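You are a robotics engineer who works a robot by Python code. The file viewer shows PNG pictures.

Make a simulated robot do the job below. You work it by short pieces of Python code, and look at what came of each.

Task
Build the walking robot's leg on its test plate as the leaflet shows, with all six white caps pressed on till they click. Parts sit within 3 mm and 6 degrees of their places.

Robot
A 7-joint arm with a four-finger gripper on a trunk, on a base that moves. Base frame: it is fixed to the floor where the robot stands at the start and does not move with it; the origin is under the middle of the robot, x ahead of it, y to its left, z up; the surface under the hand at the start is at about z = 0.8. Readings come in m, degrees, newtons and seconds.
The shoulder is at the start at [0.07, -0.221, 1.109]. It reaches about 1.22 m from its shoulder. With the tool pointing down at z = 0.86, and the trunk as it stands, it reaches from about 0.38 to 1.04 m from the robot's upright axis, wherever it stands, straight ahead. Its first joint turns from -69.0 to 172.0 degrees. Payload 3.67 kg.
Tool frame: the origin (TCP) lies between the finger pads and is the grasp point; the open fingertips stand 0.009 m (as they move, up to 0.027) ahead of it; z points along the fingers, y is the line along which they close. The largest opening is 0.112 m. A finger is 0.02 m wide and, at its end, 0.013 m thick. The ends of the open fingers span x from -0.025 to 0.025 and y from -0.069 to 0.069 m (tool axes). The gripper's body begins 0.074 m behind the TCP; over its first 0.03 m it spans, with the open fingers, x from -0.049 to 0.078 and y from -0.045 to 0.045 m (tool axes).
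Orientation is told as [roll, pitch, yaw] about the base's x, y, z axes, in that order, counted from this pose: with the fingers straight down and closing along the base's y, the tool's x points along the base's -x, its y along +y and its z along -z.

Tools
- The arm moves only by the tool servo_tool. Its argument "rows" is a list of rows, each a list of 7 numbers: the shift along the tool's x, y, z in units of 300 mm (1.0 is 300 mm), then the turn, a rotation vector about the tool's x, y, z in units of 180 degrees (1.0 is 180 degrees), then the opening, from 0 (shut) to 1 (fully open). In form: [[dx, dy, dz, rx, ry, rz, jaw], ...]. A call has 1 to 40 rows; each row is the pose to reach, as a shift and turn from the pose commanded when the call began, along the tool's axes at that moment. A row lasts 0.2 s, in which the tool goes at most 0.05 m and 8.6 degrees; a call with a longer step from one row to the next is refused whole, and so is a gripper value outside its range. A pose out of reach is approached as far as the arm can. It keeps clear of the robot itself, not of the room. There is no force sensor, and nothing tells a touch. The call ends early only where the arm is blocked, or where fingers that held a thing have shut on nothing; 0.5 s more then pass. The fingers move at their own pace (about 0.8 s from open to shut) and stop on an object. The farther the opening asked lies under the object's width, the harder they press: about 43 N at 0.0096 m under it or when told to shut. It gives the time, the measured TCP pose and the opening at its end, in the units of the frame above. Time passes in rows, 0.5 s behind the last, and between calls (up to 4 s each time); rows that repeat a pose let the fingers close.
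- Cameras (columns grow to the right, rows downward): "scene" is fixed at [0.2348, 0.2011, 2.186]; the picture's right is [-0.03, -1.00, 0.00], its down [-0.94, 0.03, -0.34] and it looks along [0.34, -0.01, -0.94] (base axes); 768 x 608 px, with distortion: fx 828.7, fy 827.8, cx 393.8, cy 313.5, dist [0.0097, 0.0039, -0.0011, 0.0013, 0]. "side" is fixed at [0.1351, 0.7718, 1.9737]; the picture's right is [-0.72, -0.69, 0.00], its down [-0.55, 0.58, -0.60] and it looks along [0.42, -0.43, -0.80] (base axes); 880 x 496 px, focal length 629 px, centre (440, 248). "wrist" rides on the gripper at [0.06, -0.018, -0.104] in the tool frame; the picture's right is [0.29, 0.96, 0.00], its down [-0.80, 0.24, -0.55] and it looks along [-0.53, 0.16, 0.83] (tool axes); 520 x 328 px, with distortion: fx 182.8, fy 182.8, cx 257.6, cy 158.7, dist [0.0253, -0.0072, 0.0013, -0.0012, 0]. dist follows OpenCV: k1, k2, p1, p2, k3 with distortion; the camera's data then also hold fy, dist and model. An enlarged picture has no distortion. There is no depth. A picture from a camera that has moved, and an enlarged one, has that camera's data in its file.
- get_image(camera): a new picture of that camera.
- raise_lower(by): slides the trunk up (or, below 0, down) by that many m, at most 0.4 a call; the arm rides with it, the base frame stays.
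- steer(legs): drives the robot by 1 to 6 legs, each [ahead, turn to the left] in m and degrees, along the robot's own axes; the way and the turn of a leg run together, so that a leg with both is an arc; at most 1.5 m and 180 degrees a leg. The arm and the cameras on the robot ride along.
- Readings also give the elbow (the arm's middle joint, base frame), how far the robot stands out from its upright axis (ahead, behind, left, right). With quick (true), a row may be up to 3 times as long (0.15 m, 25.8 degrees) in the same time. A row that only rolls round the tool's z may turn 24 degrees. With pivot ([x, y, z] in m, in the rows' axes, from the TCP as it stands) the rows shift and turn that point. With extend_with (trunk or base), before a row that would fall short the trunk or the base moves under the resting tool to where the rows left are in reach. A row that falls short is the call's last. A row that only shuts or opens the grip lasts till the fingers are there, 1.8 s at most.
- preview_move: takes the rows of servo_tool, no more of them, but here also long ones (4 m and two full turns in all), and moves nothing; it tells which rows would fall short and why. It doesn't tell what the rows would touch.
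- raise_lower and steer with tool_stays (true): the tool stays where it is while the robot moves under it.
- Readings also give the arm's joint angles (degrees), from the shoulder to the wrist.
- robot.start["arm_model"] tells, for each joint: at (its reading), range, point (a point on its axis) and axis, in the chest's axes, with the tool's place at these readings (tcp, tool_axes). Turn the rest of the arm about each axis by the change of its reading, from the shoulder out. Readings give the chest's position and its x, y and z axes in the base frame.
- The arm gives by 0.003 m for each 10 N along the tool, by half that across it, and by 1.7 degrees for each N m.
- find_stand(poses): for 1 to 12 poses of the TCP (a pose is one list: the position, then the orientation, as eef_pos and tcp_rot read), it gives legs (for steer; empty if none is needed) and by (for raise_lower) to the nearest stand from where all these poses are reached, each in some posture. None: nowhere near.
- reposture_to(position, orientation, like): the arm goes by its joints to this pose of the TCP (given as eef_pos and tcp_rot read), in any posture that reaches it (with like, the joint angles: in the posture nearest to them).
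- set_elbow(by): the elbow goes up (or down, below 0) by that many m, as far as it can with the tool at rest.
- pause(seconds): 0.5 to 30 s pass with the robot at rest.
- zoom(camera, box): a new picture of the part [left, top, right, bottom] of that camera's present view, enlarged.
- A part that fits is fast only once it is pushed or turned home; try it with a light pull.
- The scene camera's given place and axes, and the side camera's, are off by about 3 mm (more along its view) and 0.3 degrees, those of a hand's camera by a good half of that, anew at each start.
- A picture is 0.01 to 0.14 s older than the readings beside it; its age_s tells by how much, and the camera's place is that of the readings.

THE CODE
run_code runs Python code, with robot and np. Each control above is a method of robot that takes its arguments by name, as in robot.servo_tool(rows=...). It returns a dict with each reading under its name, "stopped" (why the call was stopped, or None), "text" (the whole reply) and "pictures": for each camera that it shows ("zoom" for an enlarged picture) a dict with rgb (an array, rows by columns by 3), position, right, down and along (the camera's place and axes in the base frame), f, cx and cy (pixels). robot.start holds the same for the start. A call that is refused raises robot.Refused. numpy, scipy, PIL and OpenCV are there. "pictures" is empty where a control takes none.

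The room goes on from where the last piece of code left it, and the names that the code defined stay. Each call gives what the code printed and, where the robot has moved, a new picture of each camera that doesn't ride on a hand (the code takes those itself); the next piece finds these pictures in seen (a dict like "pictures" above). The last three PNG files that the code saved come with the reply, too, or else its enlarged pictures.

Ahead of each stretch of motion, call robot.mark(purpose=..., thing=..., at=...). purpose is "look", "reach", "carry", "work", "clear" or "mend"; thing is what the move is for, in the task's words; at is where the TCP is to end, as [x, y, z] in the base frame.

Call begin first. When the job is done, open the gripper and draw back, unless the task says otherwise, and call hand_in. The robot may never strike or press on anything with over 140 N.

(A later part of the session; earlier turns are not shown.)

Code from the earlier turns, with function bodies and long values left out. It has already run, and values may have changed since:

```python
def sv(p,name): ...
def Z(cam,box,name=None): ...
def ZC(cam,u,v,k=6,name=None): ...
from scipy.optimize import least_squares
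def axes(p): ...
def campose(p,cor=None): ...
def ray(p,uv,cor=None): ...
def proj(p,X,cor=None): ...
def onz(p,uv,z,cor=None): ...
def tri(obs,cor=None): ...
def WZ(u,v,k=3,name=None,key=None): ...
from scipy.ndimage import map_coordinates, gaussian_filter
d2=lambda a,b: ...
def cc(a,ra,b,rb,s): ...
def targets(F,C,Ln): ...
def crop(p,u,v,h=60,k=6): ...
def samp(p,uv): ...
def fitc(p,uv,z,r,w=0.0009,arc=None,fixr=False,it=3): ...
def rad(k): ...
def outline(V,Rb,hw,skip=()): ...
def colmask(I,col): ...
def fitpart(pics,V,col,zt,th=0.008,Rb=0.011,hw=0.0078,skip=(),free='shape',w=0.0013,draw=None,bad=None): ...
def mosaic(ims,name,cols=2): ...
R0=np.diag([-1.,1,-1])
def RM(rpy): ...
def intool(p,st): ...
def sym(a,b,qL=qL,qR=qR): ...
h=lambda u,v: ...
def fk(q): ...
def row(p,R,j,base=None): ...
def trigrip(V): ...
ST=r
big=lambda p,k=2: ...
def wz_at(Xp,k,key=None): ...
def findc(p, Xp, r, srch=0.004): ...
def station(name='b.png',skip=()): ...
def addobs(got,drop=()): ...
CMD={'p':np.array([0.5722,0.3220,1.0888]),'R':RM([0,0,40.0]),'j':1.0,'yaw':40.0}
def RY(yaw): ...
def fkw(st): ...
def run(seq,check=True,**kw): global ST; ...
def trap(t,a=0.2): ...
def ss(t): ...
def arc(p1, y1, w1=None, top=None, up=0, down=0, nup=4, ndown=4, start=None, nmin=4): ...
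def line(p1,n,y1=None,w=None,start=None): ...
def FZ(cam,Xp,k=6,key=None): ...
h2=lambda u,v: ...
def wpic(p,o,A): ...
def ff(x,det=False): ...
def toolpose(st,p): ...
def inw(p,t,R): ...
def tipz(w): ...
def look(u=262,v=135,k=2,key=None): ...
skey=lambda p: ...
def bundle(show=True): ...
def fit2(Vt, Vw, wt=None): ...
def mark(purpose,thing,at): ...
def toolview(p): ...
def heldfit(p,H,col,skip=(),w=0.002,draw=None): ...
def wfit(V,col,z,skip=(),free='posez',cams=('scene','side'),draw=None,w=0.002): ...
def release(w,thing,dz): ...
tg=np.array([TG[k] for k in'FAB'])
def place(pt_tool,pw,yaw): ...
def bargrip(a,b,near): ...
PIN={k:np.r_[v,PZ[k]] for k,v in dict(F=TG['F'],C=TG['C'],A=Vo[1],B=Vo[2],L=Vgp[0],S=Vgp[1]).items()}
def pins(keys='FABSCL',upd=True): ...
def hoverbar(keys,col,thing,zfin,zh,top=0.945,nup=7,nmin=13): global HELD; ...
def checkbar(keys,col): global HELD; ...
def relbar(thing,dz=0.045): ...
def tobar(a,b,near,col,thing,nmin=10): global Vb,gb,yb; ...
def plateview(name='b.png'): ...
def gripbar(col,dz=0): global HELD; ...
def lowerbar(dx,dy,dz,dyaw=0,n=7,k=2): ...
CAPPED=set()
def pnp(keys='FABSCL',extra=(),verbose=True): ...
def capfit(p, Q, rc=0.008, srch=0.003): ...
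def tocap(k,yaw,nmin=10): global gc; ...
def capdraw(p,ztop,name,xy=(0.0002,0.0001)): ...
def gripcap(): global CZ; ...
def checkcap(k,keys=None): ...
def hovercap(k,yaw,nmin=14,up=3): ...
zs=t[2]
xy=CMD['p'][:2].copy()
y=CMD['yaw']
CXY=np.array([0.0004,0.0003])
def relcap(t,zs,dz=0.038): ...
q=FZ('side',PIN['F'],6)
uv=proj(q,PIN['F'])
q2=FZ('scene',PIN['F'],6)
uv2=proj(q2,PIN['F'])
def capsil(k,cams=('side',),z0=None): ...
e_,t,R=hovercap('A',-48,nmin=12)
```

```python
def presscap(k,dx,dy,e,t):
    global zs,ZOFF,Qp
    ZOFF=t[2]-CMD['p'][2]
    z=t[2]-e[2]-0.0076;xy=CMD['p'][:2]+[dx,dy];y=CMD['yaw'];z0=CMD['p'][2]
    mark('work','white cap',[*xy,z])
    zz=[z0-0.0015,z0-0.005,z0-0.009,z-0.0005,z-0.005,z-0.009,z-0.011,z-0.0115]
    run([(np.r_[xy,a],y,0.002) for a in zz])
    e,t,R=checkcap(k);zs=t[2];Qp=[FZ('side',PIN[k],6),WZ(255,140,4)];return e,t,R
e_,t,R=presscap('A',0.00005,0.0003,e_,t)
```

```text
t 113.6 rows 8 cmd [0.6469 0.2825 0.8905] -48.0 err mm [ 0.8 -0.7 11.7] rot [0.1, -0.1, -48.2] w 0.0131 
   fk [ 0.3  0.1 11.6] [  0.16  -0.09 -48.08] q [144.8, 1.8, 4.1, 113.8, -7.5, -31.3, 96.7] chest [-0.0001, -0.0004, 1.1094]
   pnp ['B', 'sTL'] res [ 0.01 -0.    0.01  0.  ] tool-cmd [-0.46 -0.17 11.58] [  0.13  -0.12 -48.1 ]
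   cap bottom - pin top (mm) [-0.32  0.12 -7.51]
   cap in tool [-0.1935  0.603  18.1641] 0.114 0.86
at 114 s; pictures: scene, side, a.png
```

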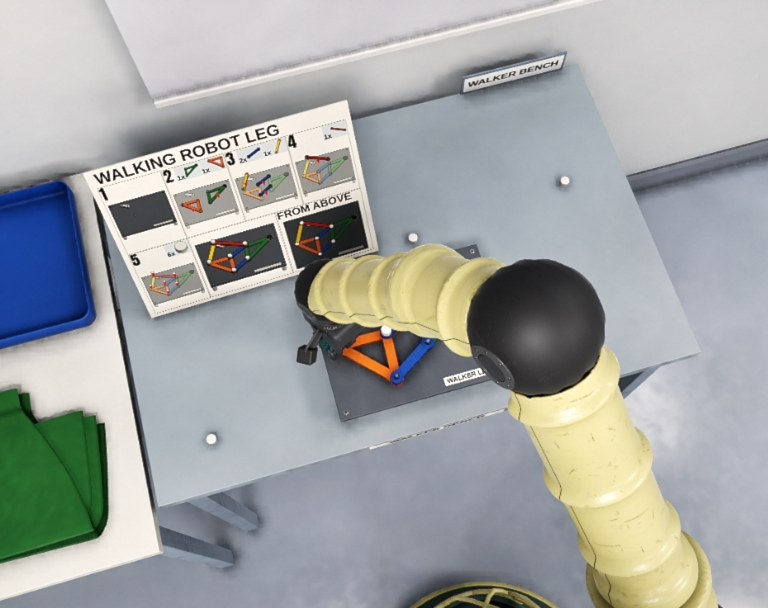

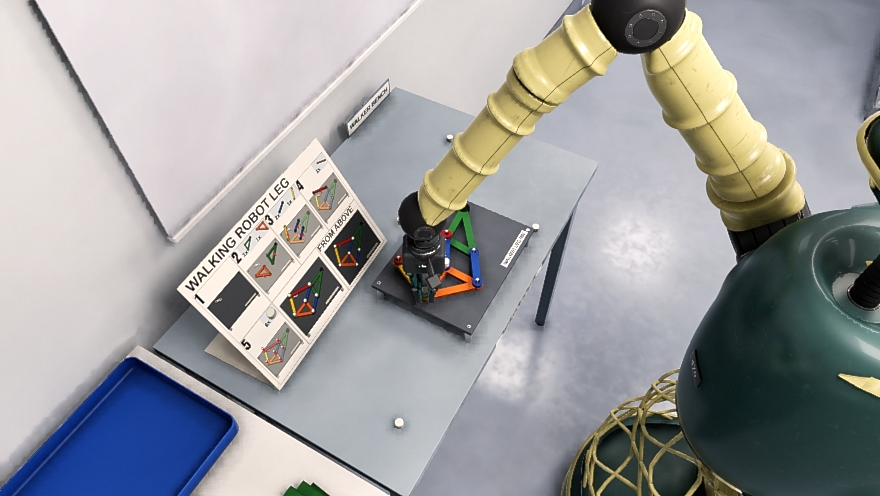

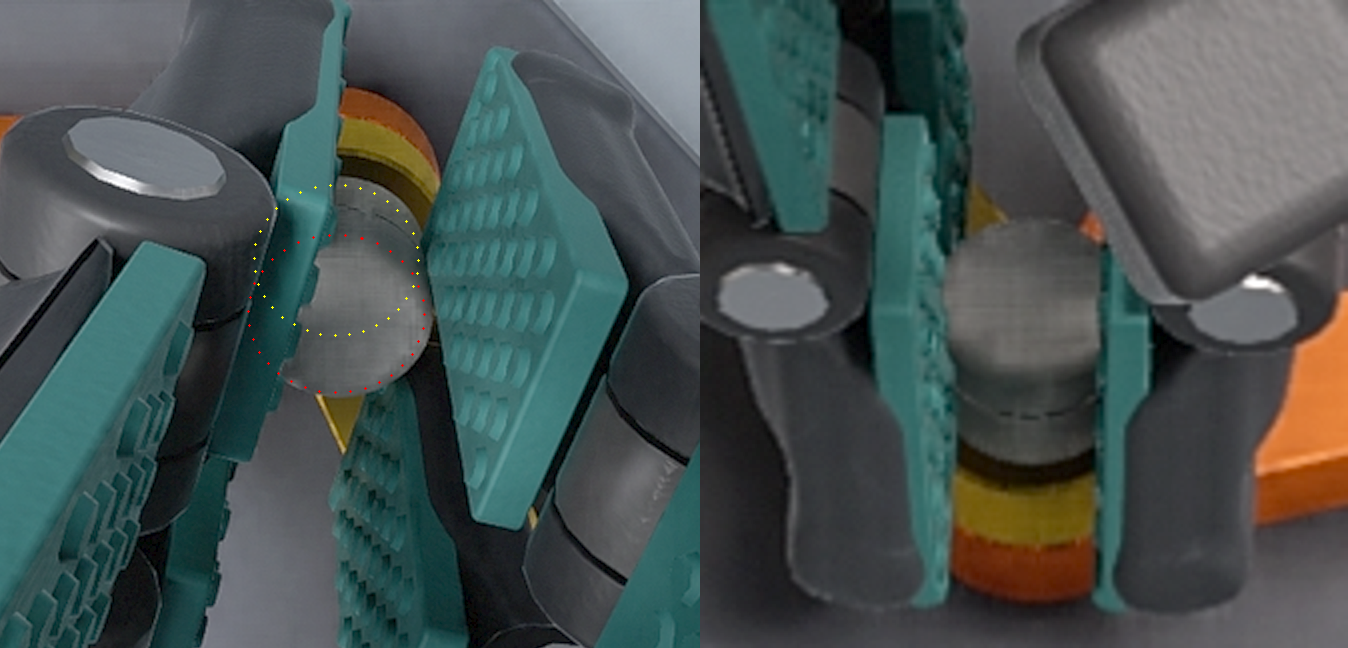

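```python
def shift(a,b,uv,h):
    u,v=uv;g=np.mgrid[-h:h+1,-h:h+1].reshape(2,-1).T[:,::-1]+np.array([u,v],float);A=samp(a,g)
    def f(x): return ((samp(b,g+x[:2])*x[2]+x[3])-A).ravel()
    best=min((least_squares(f,[0.1,s0,1,0],diff_step=None,x_scale=[1,1,.1,10],loss='soft_l1',f_scale=6) for s0 in(-2.1,0.1,2.1)),key=lambda s:s.cost);return np.round(best.x[:2],2)
def pullcap(k,dz):
    xy=CMD['p'][:2].copy();y=CMD['yaw']
    run([(np.r_[xy,zs+d],y,0.002) for d in(-0.008,-0.004,-0.0018,(dz-0.0018)/2+0.0003,dz)])
    return pullcheck(k)
def pullcheck(k):
    e,t,R=checkcap(k);Q2=[FZ('side',PIN[k],6),WZ(255,140,4)]
    print('   tool rose',round((t[2]-zs)*1000,2),'free would be',round((CMD['p'][2]+ZOFF-zs)*1000,2))
    o,_=campose(Q2[0]);n=(o-PIN[k])*[1,1,0];n/=np.linalg.norm(n)
    print('   side shifts px: cap top',shift(Qp[0],Q2[0],proj(Q2[0],PIN[k]-n*.0085+[0,0,.004]),7),'lowest boss',shift(Qp[0],Q2[0],proj(Q2[0],np.r_[PIN[k][:2],0.854]+n*.011),7))
    w=inw(Q2[1],t,R);n=R@np.array([0.8,0.6,0])
    print('   wrist shift px of lowest boss',shift(Qp[1],Q2[1],proj(w,np.r_[PIN[k][:2],0.854]+n*.011),11))
    uv=proj(Q2[0],PIN[k]);mosaic([(255*(crop(q,uv[0],uv[1]+35,60,4)/255.)**.7).astype(np.uint8) for q in(Qp[0],Q2[0])]+[(255*(crop(q,280,85,60,4)/255.)**.6).astype(np.uint8) for q in(Qp[1],Q2[1])],'a.png',4)
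    return e,t,R
e_,t,R=pullcap('A',0.0004)
```

```text
t 115.0 rows 5 cmd [0.6469 0.2825 0.9024] -48.0 err mm [-0.6 -0.5 -0. ] rot [-0.1, -0.1, -48.2] w 0.0131 
   fk [-0.5 -0.7  0.3] [ -0.05   0.02 -48.04] q [145.0, 1.8, 4.1, 113.9, -7.3, -31.5, 96.5] chest [0.0005, -0.0006, 1.1098]
   pnp ['B', 'sTL'] res [ 0.06 -0.07 -0.07  0.05] tool-cmd [-0.04 -0.07  0.  ] [  0.    -0.04 -48.24]
   cap bottom - pin top (mm) [ 0.03  0.21 -7.11]
   cap in tool [-0.2177  0.5686 18.1641] 0.077 0.86
   tool rose 0.4 free would be 0.93
   side shifts px: cap top [-0.07 -1.92] lowest boss [ 0.16 -1.75]
   wrist shift px of lowest boss [-0.3  -1.06]
at 115 s; pictures: scene, side, a.png
```

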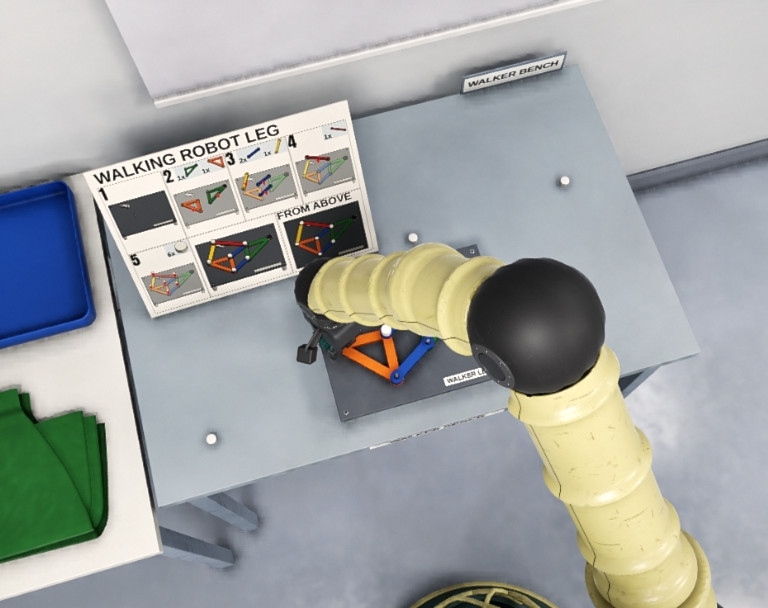

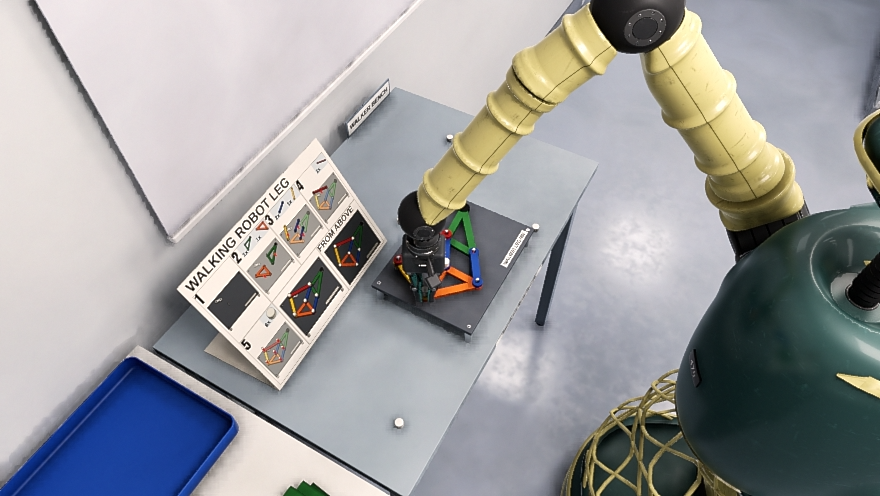

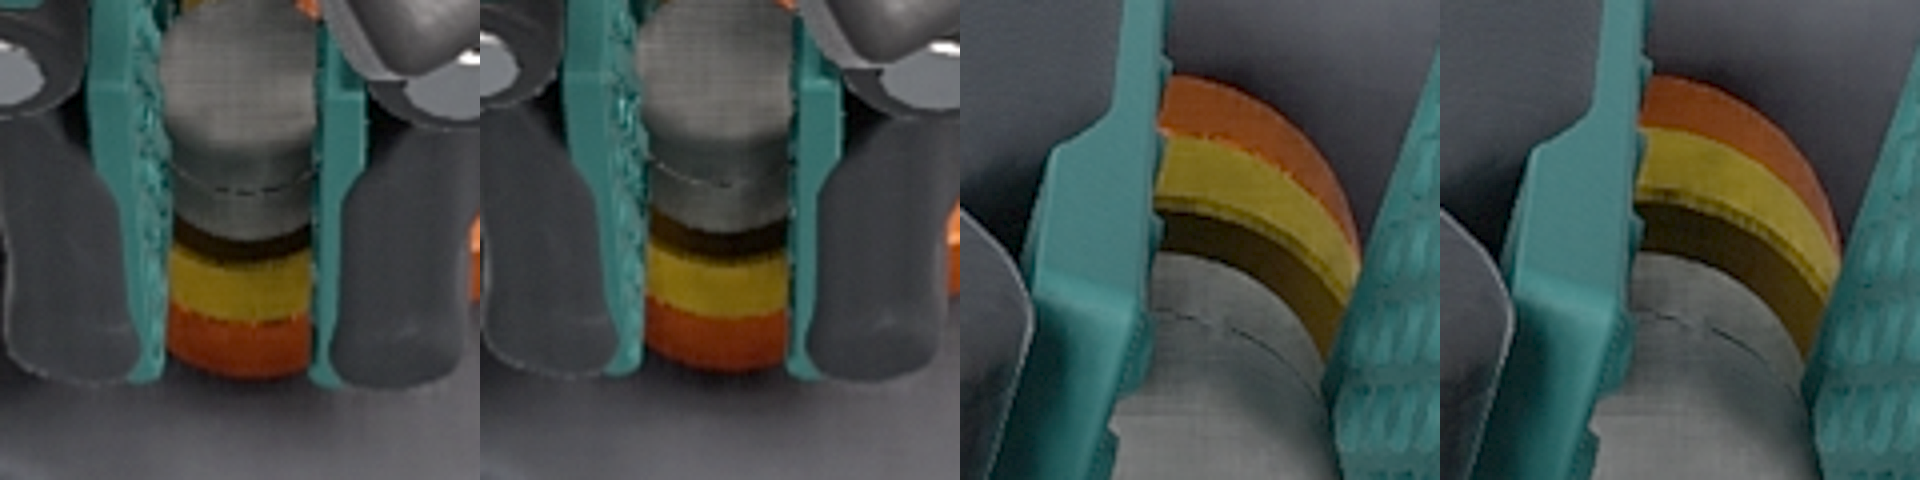

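```python
def bossgap(p,k,z):
    # radial position (mm, tool frame) of the lowest boss's bottom edge and of the cap's bottom edge
    q=toolview(p);th=np.radians(np.linspace(-5,45,26));D=np.c_[np.cos(th),np.sin(th),0*th];out=[]
    for zz,r in((z-0.854,0.011),(CZ+0.0118,0.0085)):
        rs=r+np.linspace(-.0012,.0012,61);I=samp(q,proj(q,(np.r_[CXY,zz]+D[:,None]*rs[None,:,None])@R0));G=gaussian_filter(np.linalg.norm(np.gradient(I,axis=1),axis=2),(1,2))
        j=G.argmax(1);Wt=np.clip(G-.6*G.max(1,keepdims=True),0,None)*(abs(np.arange(61)[None]-j[:,None])<10);out.append(round(float(((Wt*rs).sum(1)/Wt.sum(1)).mean()*1000),2))
    return out
print(bossgap(Qp[1],'A',zs),bossgap(WZ(255,140,4),'A',zs))
pins('BS',upd=False);V_,z_=wfit(tg,'o',0.862);print((V_-tg)*1000);capsil('F')
t2,R2=pnp('S');print((t2[2]-zs)*1000)
```

```text
[10.95, 8.68] [10.99, 8.68]
B tri [0.54 0.65] 0.8804 [([0.64, 0.64], np.True_), ([0.73, 0.42], np.True_)]
S tri [-0.34  0.87] 0.8799 [([-0.38, 0.87], np.True_), ([-0.36, 0.92], np.True_)]
{'AC': np.float64(98.94), 'FL': np.float64(78.53), 'BS': np.float64(78.54), 'CL': np.float64(124.99)}
   fixed cams fit o z 0.8624 0.088 [124, 108]
[[0.5528 0.0611]
 [1.0594 0.1881]
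 [0.4557 0.5557]]
cap F [('side', [([0.71, -0.71], 0.06), ([0.15, -0.44], 0.07)])]
   pnp ['sTL'] res [-0.01  0.  ] tool-cmd [ 0.01 -0.32  0.24] [ -0.05  -0.03 -48.12]
0.6383523422672788
at 115 s; pictures: 554_zoom.png, 555_zoom.png, 556_zoom.png
```

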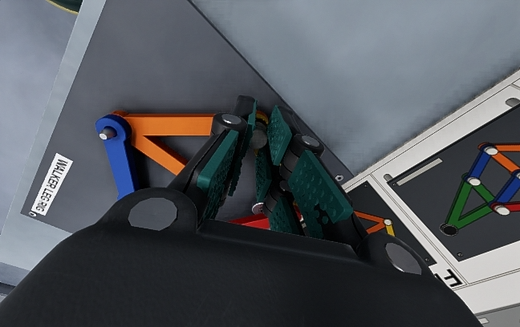

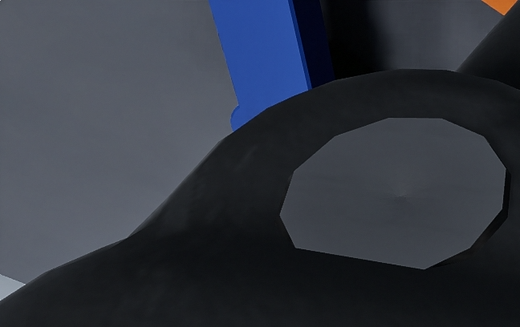

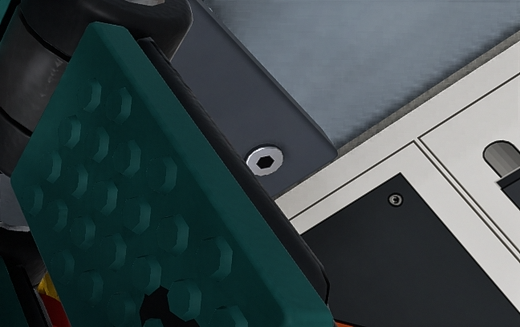

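```python
CAPPED.add('A');CMD_xy=CMD['p'][:2].copy()
relcap(t+[-0.0008,0,0],zs);tocap('cap1',-48,nmin=12)
pins('BSCL');capsil('F');capsil('A');plateview()
```

```text
t 116.8 rows 6 cmd [0.6465 0.2825 0.9392] -48.0 err mm [-0.2  1.5 -0.2] rot [0.0, 0.0, -48.2] w 0.0322 
   fk [-0.4  0.3  1.3] [  0.05   0.11 -48.03] q [148.4, 2.5, 4.7, 113.6, -7.8, -35.2, 97.0] chest [0.0007, -0.0006, 1.1095]
t 119.7 rows 12 cmd [0.5066 0.4985 0.858 ] -48.0 err mm [0.5 0.6 0.4] rot [-0.1, 0.0, -48.2] w 0.0322 
   fk [-0.2 -1.4  0.8] [ -0.09   0.05 -48.13] q [137.4, -15.1, 18.3, 100.5, -2.9, -34.9, 113.9] chest [0.0003, -0.0003, 1.1094]
   pose err [ 0.12 -0.32  0.47] [ -0.07   0.03 -48.12]
   cap in tool [ 0.05 -0.09 47.17] 0.088 0.98 vs map [-0.04 -0.35  0.  ]
B [([1.58, 0.56], np.False_), ([0.49, -0.61], np.False_)]
S [([-0.38, 0.88], np.True_), ([0.19, 0.66], np.False_)]
C tri [ 0.04 -0.  ] 0.8891 [([-0.02, -0.01], np.True_), ([-0.01, 0.04], np.True_)]
L tri [-0.36  0.03] 0.8892 [([-0.35, 0.03], np.True_), ([-0.29, -0.0], np.True_)]
{'AC': np.float64(99.0), 'FL': np.float64(78.47), 'BS': np.float64(78.56), 'CL': np.float64(124.94)}
cap F [('side', [([0.86, -0.17], 0.42), ([0.04, -1.08], 0.34)])]
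cap A [('side', [([0.46, 0.84], 0.22), ([-0.4, -0.57], 0.38)])]
at 120 s; pictures: scene, side, a.png, b.png
```

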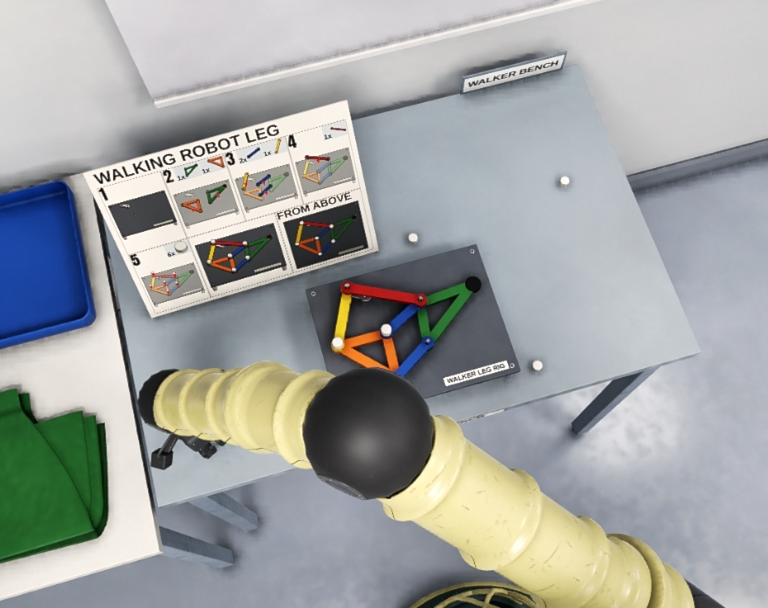

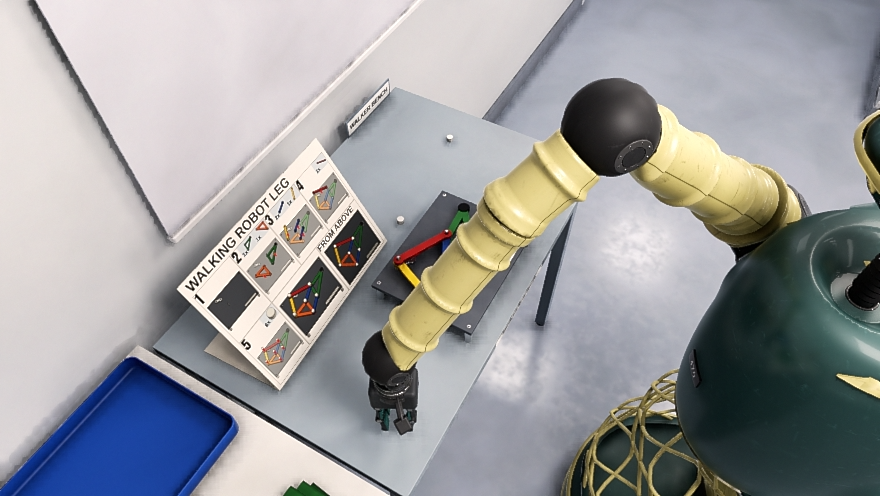

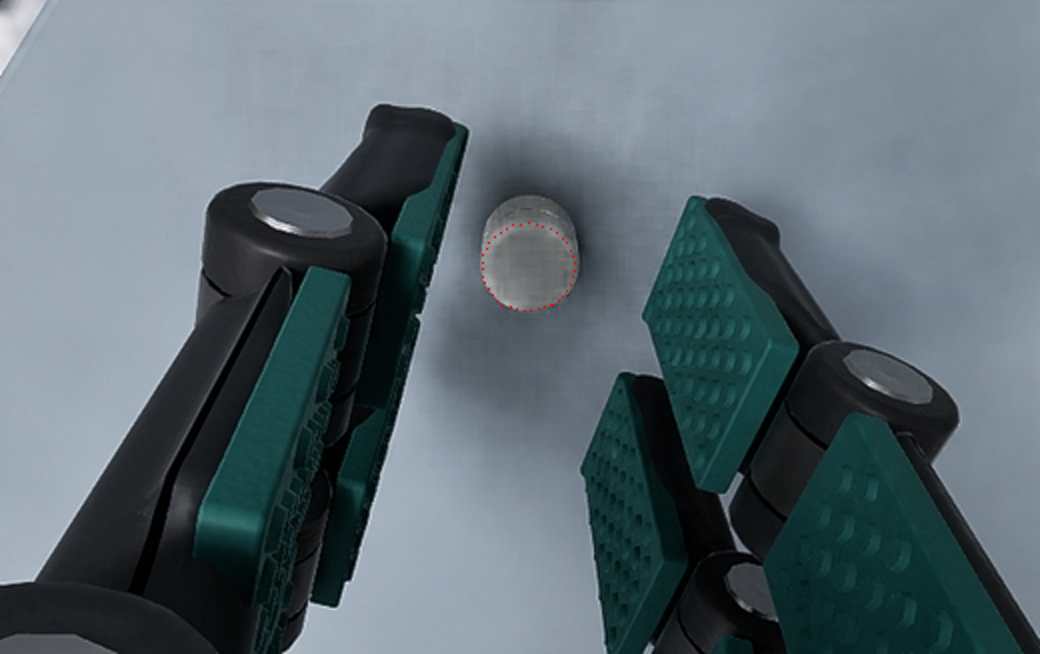

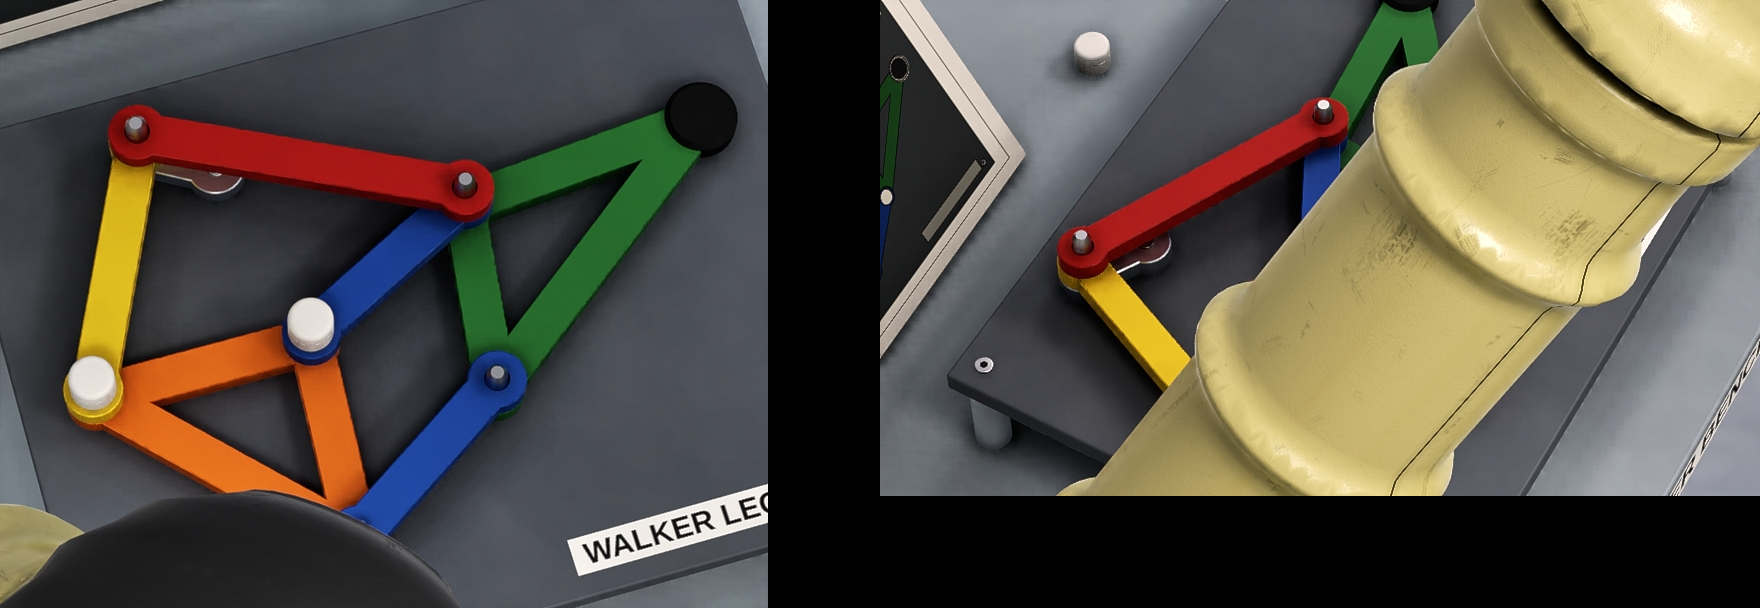

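```python
Vo,z_=wfit(tg,'o',0.8619,free='pose',cams=('scene',));print((Vo-tg)*1000);PIN['A'][:2]=Vo[1];PIN['B'][:2]=Vo[2]+[0,0.00015]
capsil('F',('scene',));capsil('A',('scene',))
pc=gripcap();assert 0.012<ST['width']<0.0142
e_,t,R=hovercap('B',-48,nmin=14,up=2)
```

```text
fixed cams fit o z 0.8619 0.046 [117]
[[ 0.2005 -0.0216]
 [ 0.7039  0.1047]
 [ 0.104   0.4699]]
cap F [('scene', [([0.37, -0.02], 0.01), ([0.17, 0.01], 0.02)])]
cap A [('scene', [([0.17, 0.11], 0.02), ([0.06, 0.06], 0.01)])]
t 121.2 rows 4 cmd [0.5065 0.4985 0.8292] -48.0 err mm [-2.2 -0.7  0.9] rot [-0.2, 0.0, -48.2] w 0.0135 
   fk [-1.6 -0.4  1.1] [ -0.11   0.16 -48.16] q [135.0, -16.0, 17.6, 100.2, -2.6, -32.7, 113.8] chest [0.0004, -0.0004, 1.1094]
   pose err [-1.7  -0.43  0.78] [ -0.11   0.05 -48.16]
   CZ 0.01798069774282396 cap in tool [-0.0742  0.7367 18.5807] 0.124 0.94
t 124.5 rows 14 cmd [0.5875 0.1861 0.915 ] -48.0 err mm [ 1.4 -0.5  0.6] rot [-0.2, 0.0, -48.2] w 0.0135 
   fk [-0.2 -1.   1.6] [ -0.06   0.14 -48.09] q [153.4, 6.1, 1.8, 128.6, -14.3, -25.6, 99.8] chest [0.0005, -0.0007, 1.1096]
   pnp ['S', 'C'] res [ 0.07 -0.   -0.04 -0.  ] tool-cmd [-0.08 -0.63  0.86] [ -0.09   0.06 -48.13]
   cap bottom - pin top (mm) [-0.13 -0.64  5.86]
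   cap in tool [-0.269   0.6271 18.5807] 0.059 0.88
at 124 s; pictures: scene, side, a.png
```

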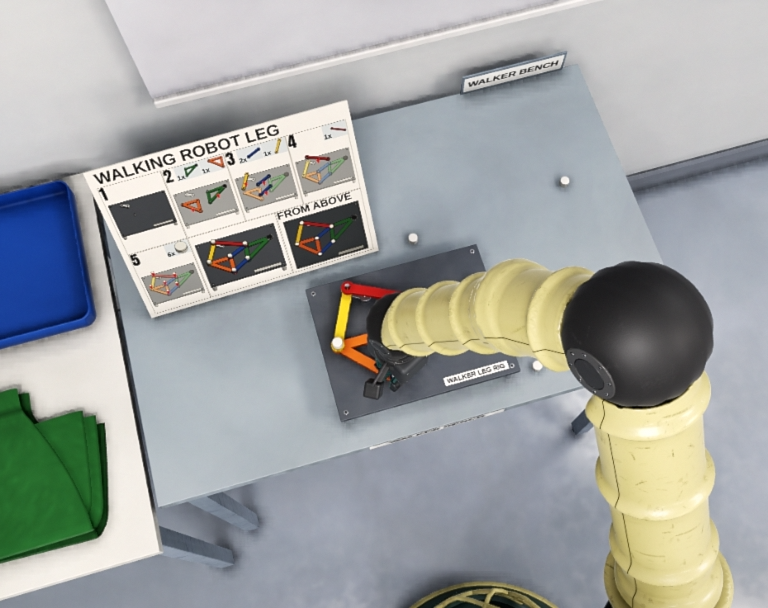

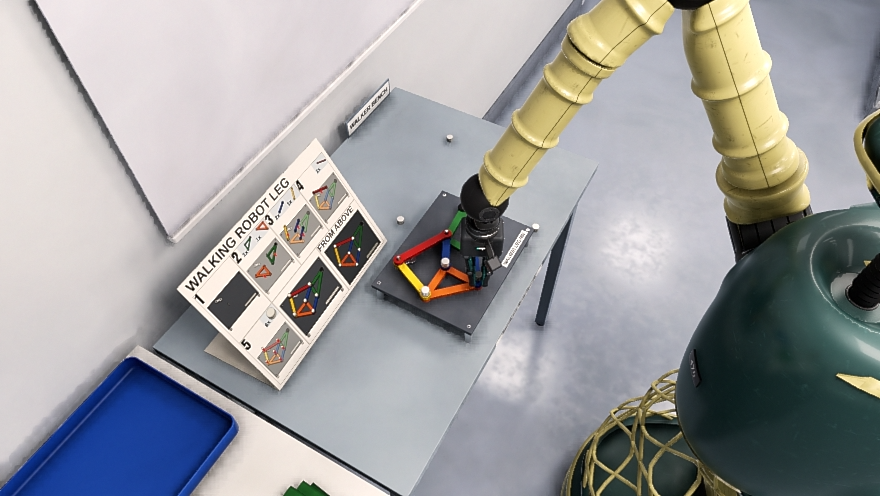

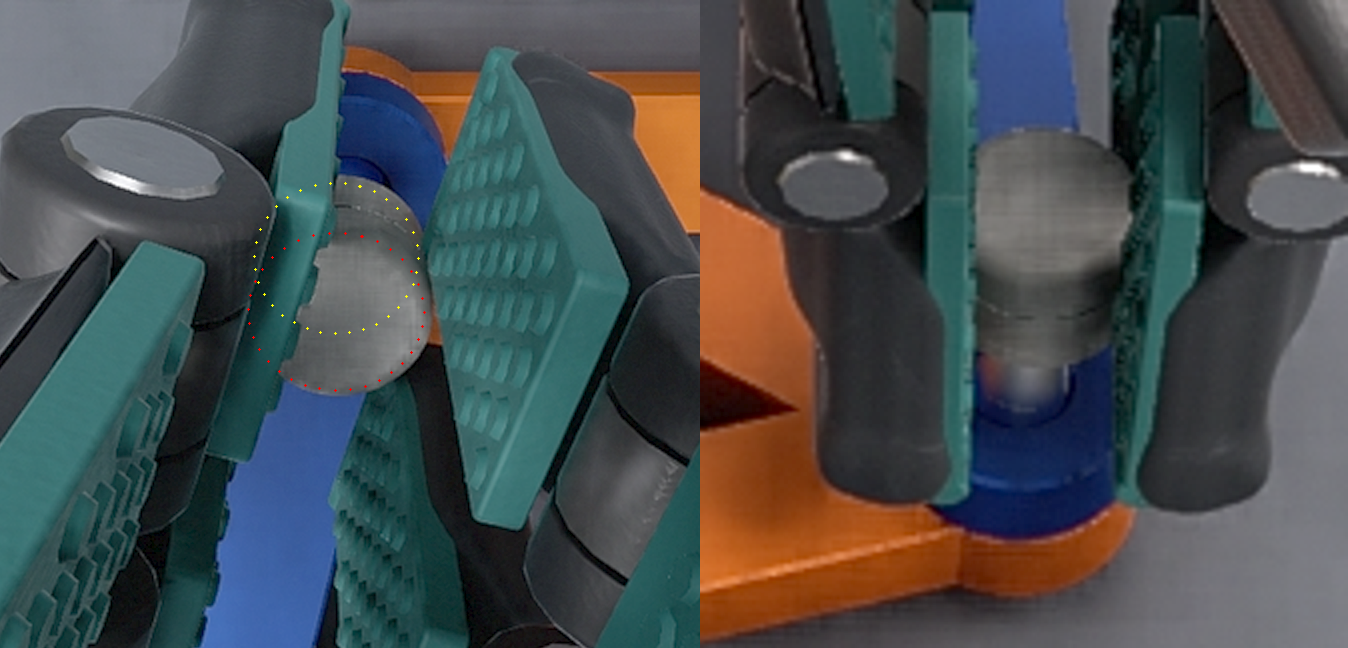

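```python
capsil('F');capsil('A')
e_,t,R=presscap('B',0.0,0.0002,e_,t);capsil('A')
assert e_[2]<-7.0e-3
e_,t,R=pullcap('B',0.0002)
print(bossgap(Qp[1],'B',zs),bossgap(WZ(255,140,4),'B',zs));capsil('F');capsil('A')
```

```text
cap F [('side', [([0.65, -0.69], 0.03), ([0.21, -0.17], 0.04)])]
cap A [('side', [([0.42, -0.52], 0.09), ([0.11, -0.08], 0.03)])]
t 126.1 rows 8 cmd [0.5875 0.1863 0.8909] -48.0 err mm [ 0.9 -0.4 11.9] rot [0.3, 0.1, -48.2] w 0.0135 
   fk [-0.2  0.1 11.7] [  0.24   0.11 -48.08] q [151.7, 5.7, 1.6, 128.5, -14.1, -23.7, 99.6] chest [-0.0014, -0.0012, 1.1092]
   pnp ['S'] res [0.02 0.  ] tool-cmd [-0.4   0.02 11.35] [  0.21   0.09 -48.15]
   cap bottom - pin top (mm) [-0.34  0.33 -7.74]
   cap in tool [-0.301   0.5957 18.5807] 0.088 0.9
cap A [('side', [([0.43, -0.61], 0.07), ([0.14, -0.15], 0.04)])]
t 127.4 rows 5 cmd [0.5875 0.1863 0.9024] -48.0 err mm [0.1 0.1 1.4] rot [-0.1, 0.3, -48.2] w 0.0135 
   fk [-0.6 -0.5  0.4] [ -0.15   0.2  -48.13] q [151.9, 5.7, 1.6, 128.6, -13.8, -24.1, 99.4] chest [0.0003, -0.0006, 1.109]
   pnp ['S'] res [-0.01 -0.01] tool-cmd [-0.16 -0.    0.79] [ -0.12   0.2  -48.15]
   cap bottom - pin top (mm) [-0.27  0.23 -6.75]
   cap in tool [-0.3001  0.6021 18.5807] 0.08 0.9
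   tool rose 0.99 free would be 1.06
   side shifts px: cap top [ 0.14 -2.09] lowest boss [-0.19 -1.22]
   wrist shift px of lowest boss [-0.51  0.16]
[11.05, 8.69] [10.97, 8.69]
cap F [('side', [([0.66, -0.69], 0.04), ([0.22, -0.17], 0.04)])]
cap A [('side', [([0.61, -0.62], 0.05), ([0.29, -0.22], 0.03)])]
at 127 s; pictures: scene, side, a.png
```

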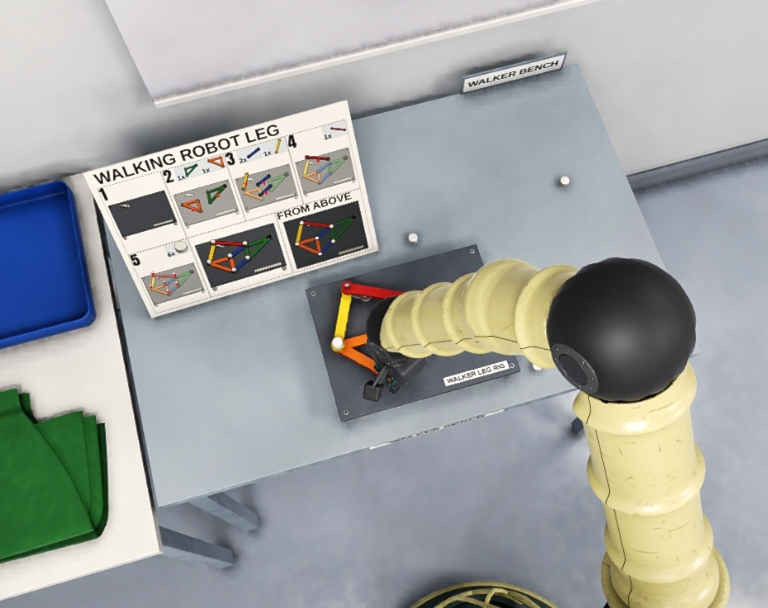

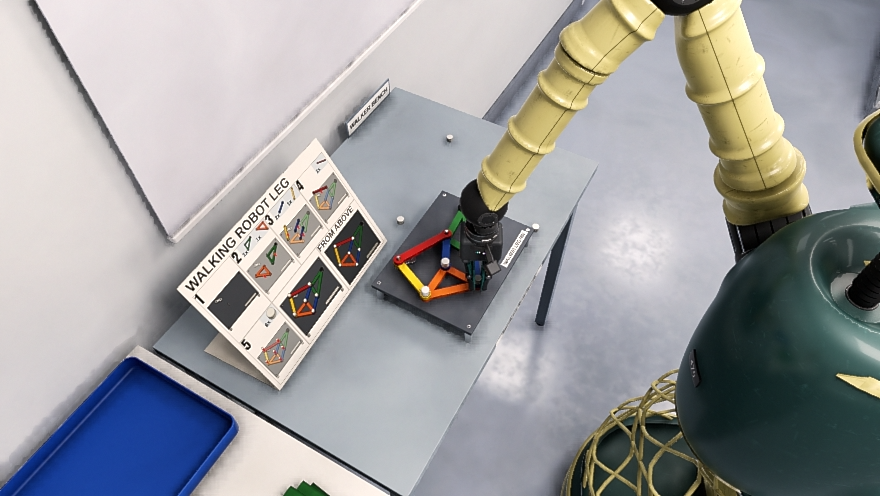

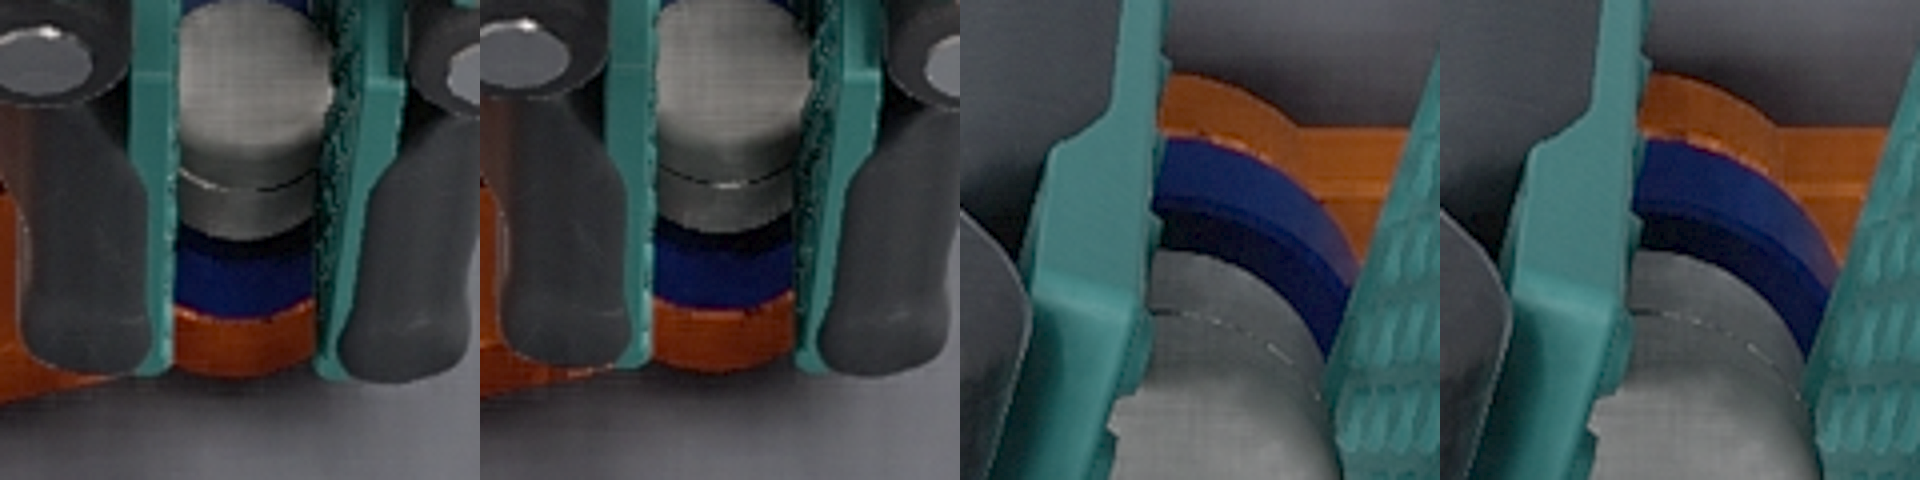

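```python
CAPPED.add('B')
relcap(t,zs-0.0002);tocap('cap6',-75,nmin=13)
pins('SCL');capsil('F',('side','scene'));capsil('A',('side','scene'));capsil('B',('side','scene'));plateview()
mosaic([FZ('scene',CMD['p'],5),FZ('side',CMD['p'],5)],'c.png')
```

```text
t 129.2 rows 6 cmd [0.5875 0.1863 0.9392] -48.0 err mm [-0.3  0.5  0.9] rot [-0.1, 0.3, -48.2] w 0.0318 
   fk [-0.6 -0.5  1. ] [ -0.09   0.19 -48.06] q [156.0, 6.5, 2.1, 128.3, -13.9, -28.6, 99.5] chest [0.0002, -0.0006, 1.109]
t 132.4 rows 13 cmd [ 0.6167 -0.0562  0.858 ] -75.0 err mm [-0.5  0.2  0.3] rot [-0.1, 0.1, -74.8] w 0.0318 
   fk [-0.7 -0.2  1.6] [ -0.17   0.11 -74.79] q [155.3, 17.5, -26.0, 138.1, -15.9, -12.8, 99.4] chest [0.0003, -0.0006, 1.1092]
   pose err [-0.68 -0.15  0.84] [ -0.2    0.1  -74.83]
   cap in tool [-1.18  1.6  47.53] 0.032 1.0 vs map [ 0.99 -0.83  0.  ]
S tri [-0.34  0.87] 0.8799 [([-0.38, 0.87], np.True_), ([-0.36, 0.92], np.True_)]
C tri [ 0.04 -0.01] 0.8891 [([-0.01, -0.01], np.True_), ([-0.01, 0.05], np.True_)]
L tri [-0.36  0.03] 0.8892 [([-0.36, 0.03], np.True_), ([-0.3, -0.0], np.True_)]
{'AC': np.float64(99.37), 'FL': np.float64(78.47), 'BS': np.float64(78.3), 'CL': np.float64(124.95)}
cap F [('side', [([0.64, -0.72], 0.03), ([0.2, -0.18], 0.04)]), ('scene', [([0.36, -0.02], 0.01), ([0.17, 0.01], 0.01)])]
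cap A [('side', [([0.14, -0.5], 0.06), ([-0.13, -0.04], 0.03)]), ('scene', [([-0.09, 0.14], 0.03), ([-0.21, 0.1], 0.01)])]
cap B [('side', [([0.26, -0.61], 0.04), ([-0.1, -0.08], 0.03)]), ('scene', [([0.04, -0.05], 0.02), ([-0.11, -0.02], 0.01)])]
at 132 s; pictures: scene, side, a.png, b.png, c.png
```

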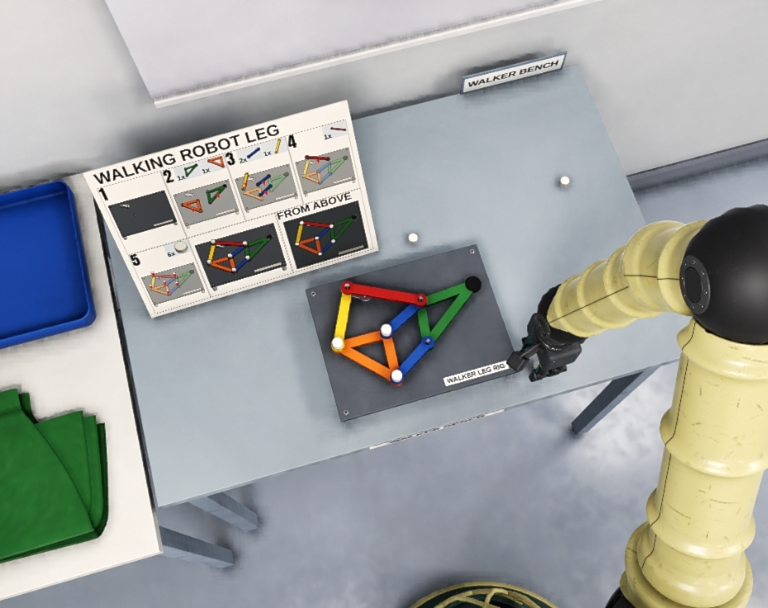

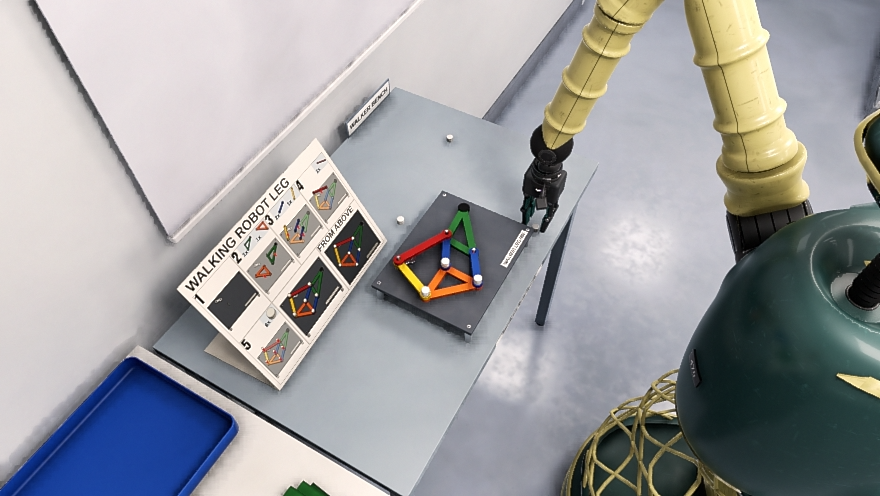

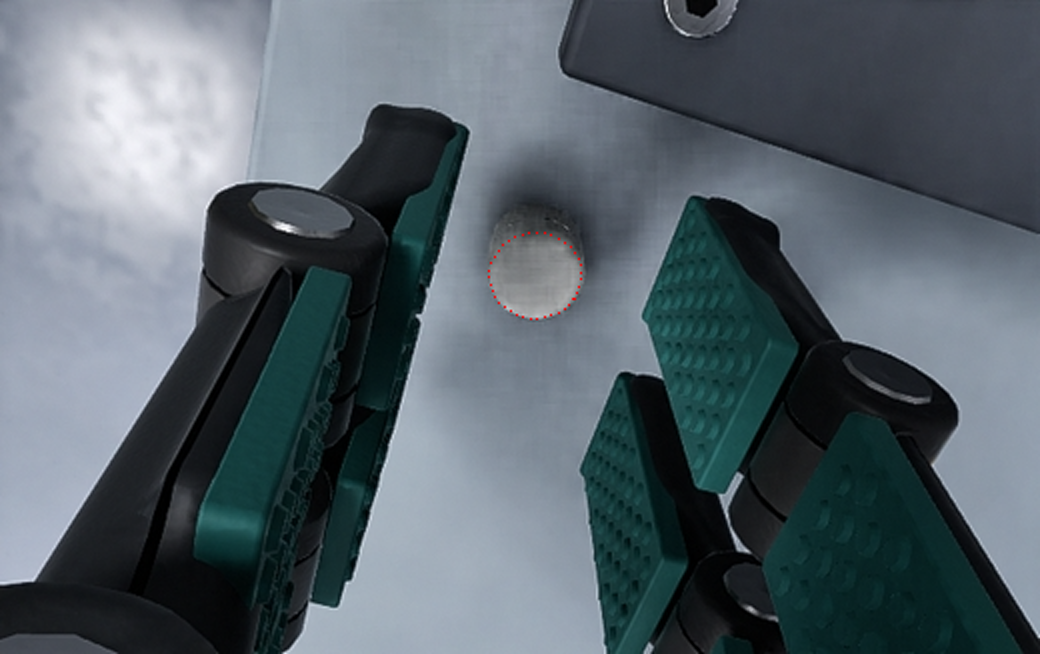

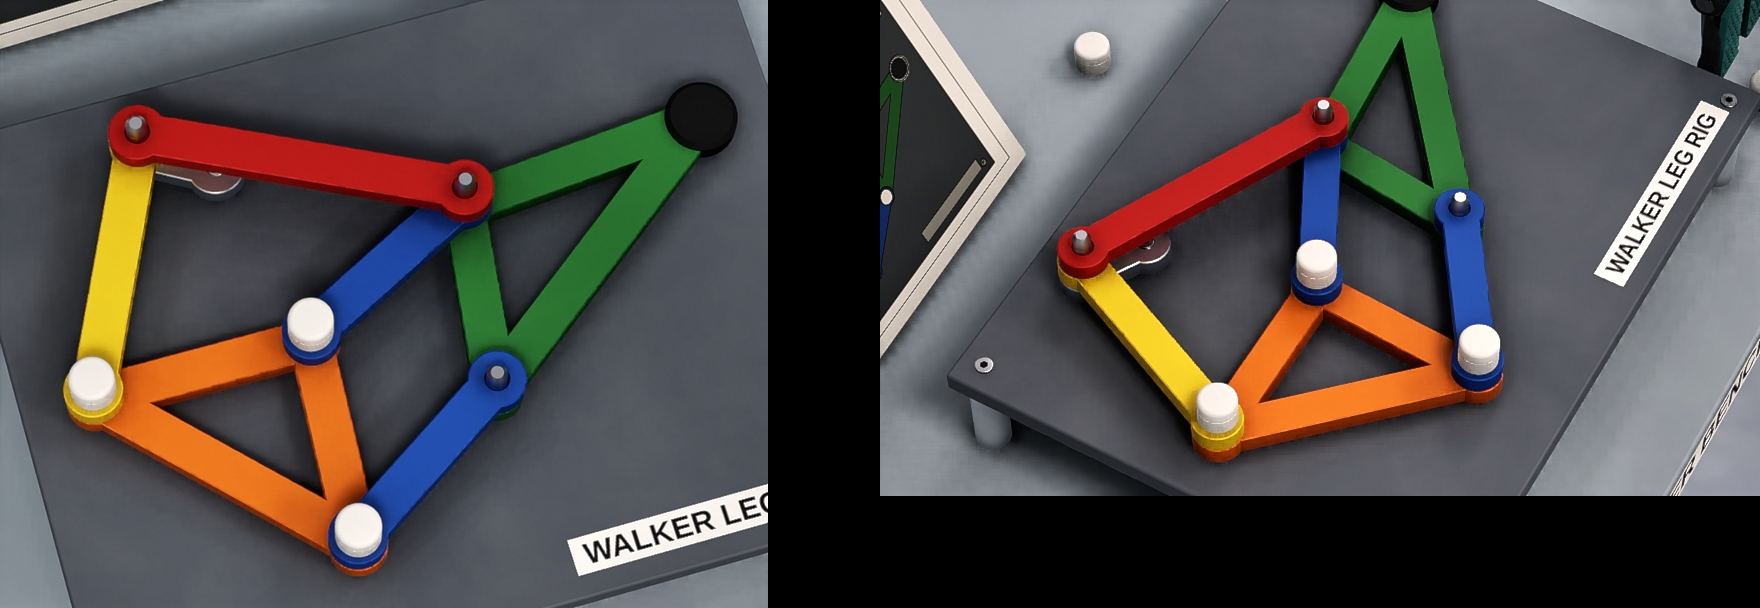

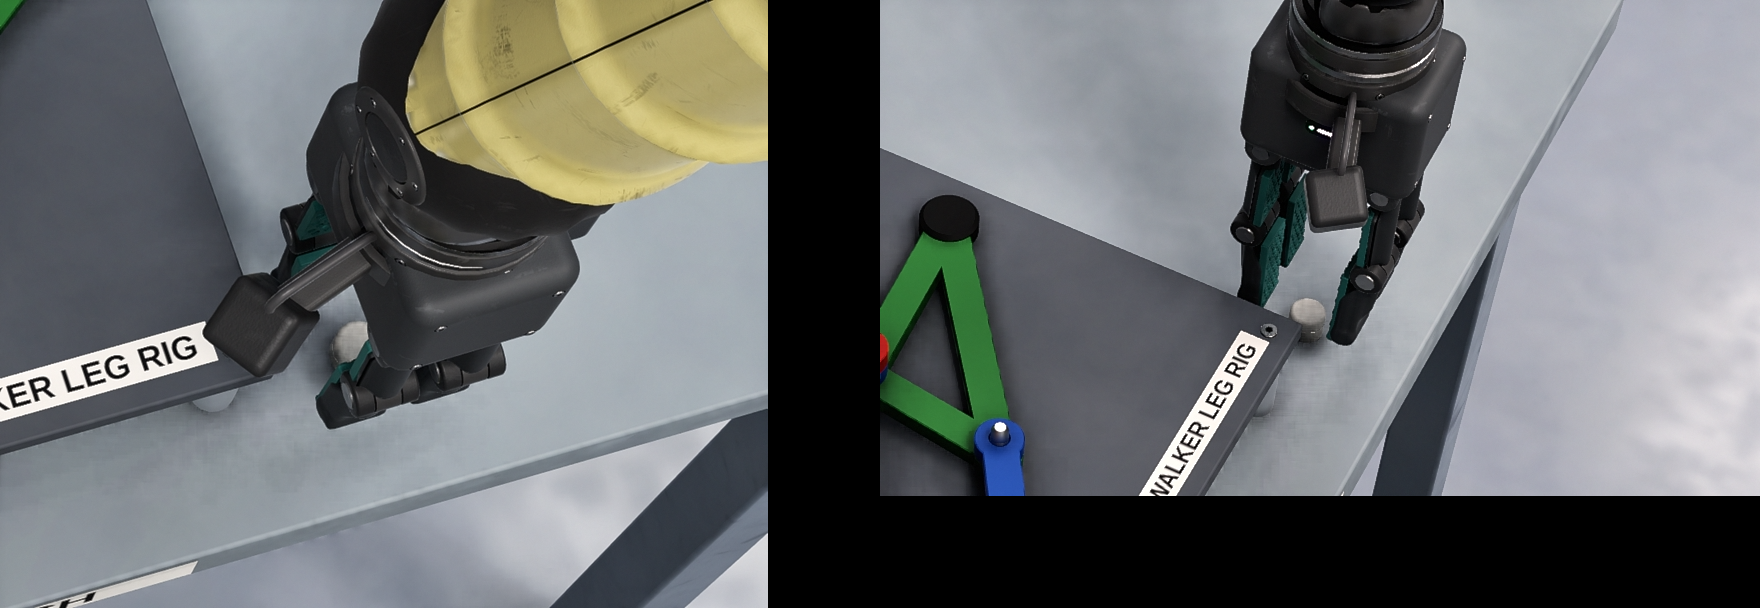

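```python
pc=gripcap();assert 0.012<ST['width']<0.0142
e_,t,R=hovercap('S',-48,nmin=14,up=4)
```

```text
t 133.9 rows 4 cmd [ 0.6179 -0.0566  0.8292] -75.0 err mm [ 0.1 -0.4  1. ] rot [0.1, 0.0, -74.8] w 0.0133 
   fk [-0.8 -1.5  1.2] [  0.15  -0.   -74.77] q [151.1, 18.4, -25.6, 137.8, -15.6, -8.6, 99.0] chest [0.0004, -0.0008, 1.1092]
   pose err [-0.57 -1.13  1.31] [  0.14  -0.02 -74.79]
   CZ 0.018509539845236178 cap in tool [ 0.4394  1.0206 19.1095] 0.126 0.82
t 137.2 rows 14 cmd [0.6452 0.1331 0.9155] -48.0 err mm [-1.2  0.1 -0.3] rot [0.0, 0.2, -48.2] w 0.0133 
   fk [-1.2 -0.1  0.7] [  0.08   0.1  -48.27] q [153.5, 11.5, -4.8, 126.3, -17.7, -27.1, 94.5] chest [0.0002, -0.0007, 1.1094]
   pnp ['C', 'sBR'] res [-0.01 -0.   -0.01 -0.  ] tool-cmd [-0.82  0.24  0.92] [  0.05   0.12 -48.22]
   cap bottom - pin top (mm) [-0.84  0.3   5.92]
   cap in tool [-0.3123  0.6011 19.1095] 0.085 0.9
at 137 s; pictures: scene, side, a.png
```

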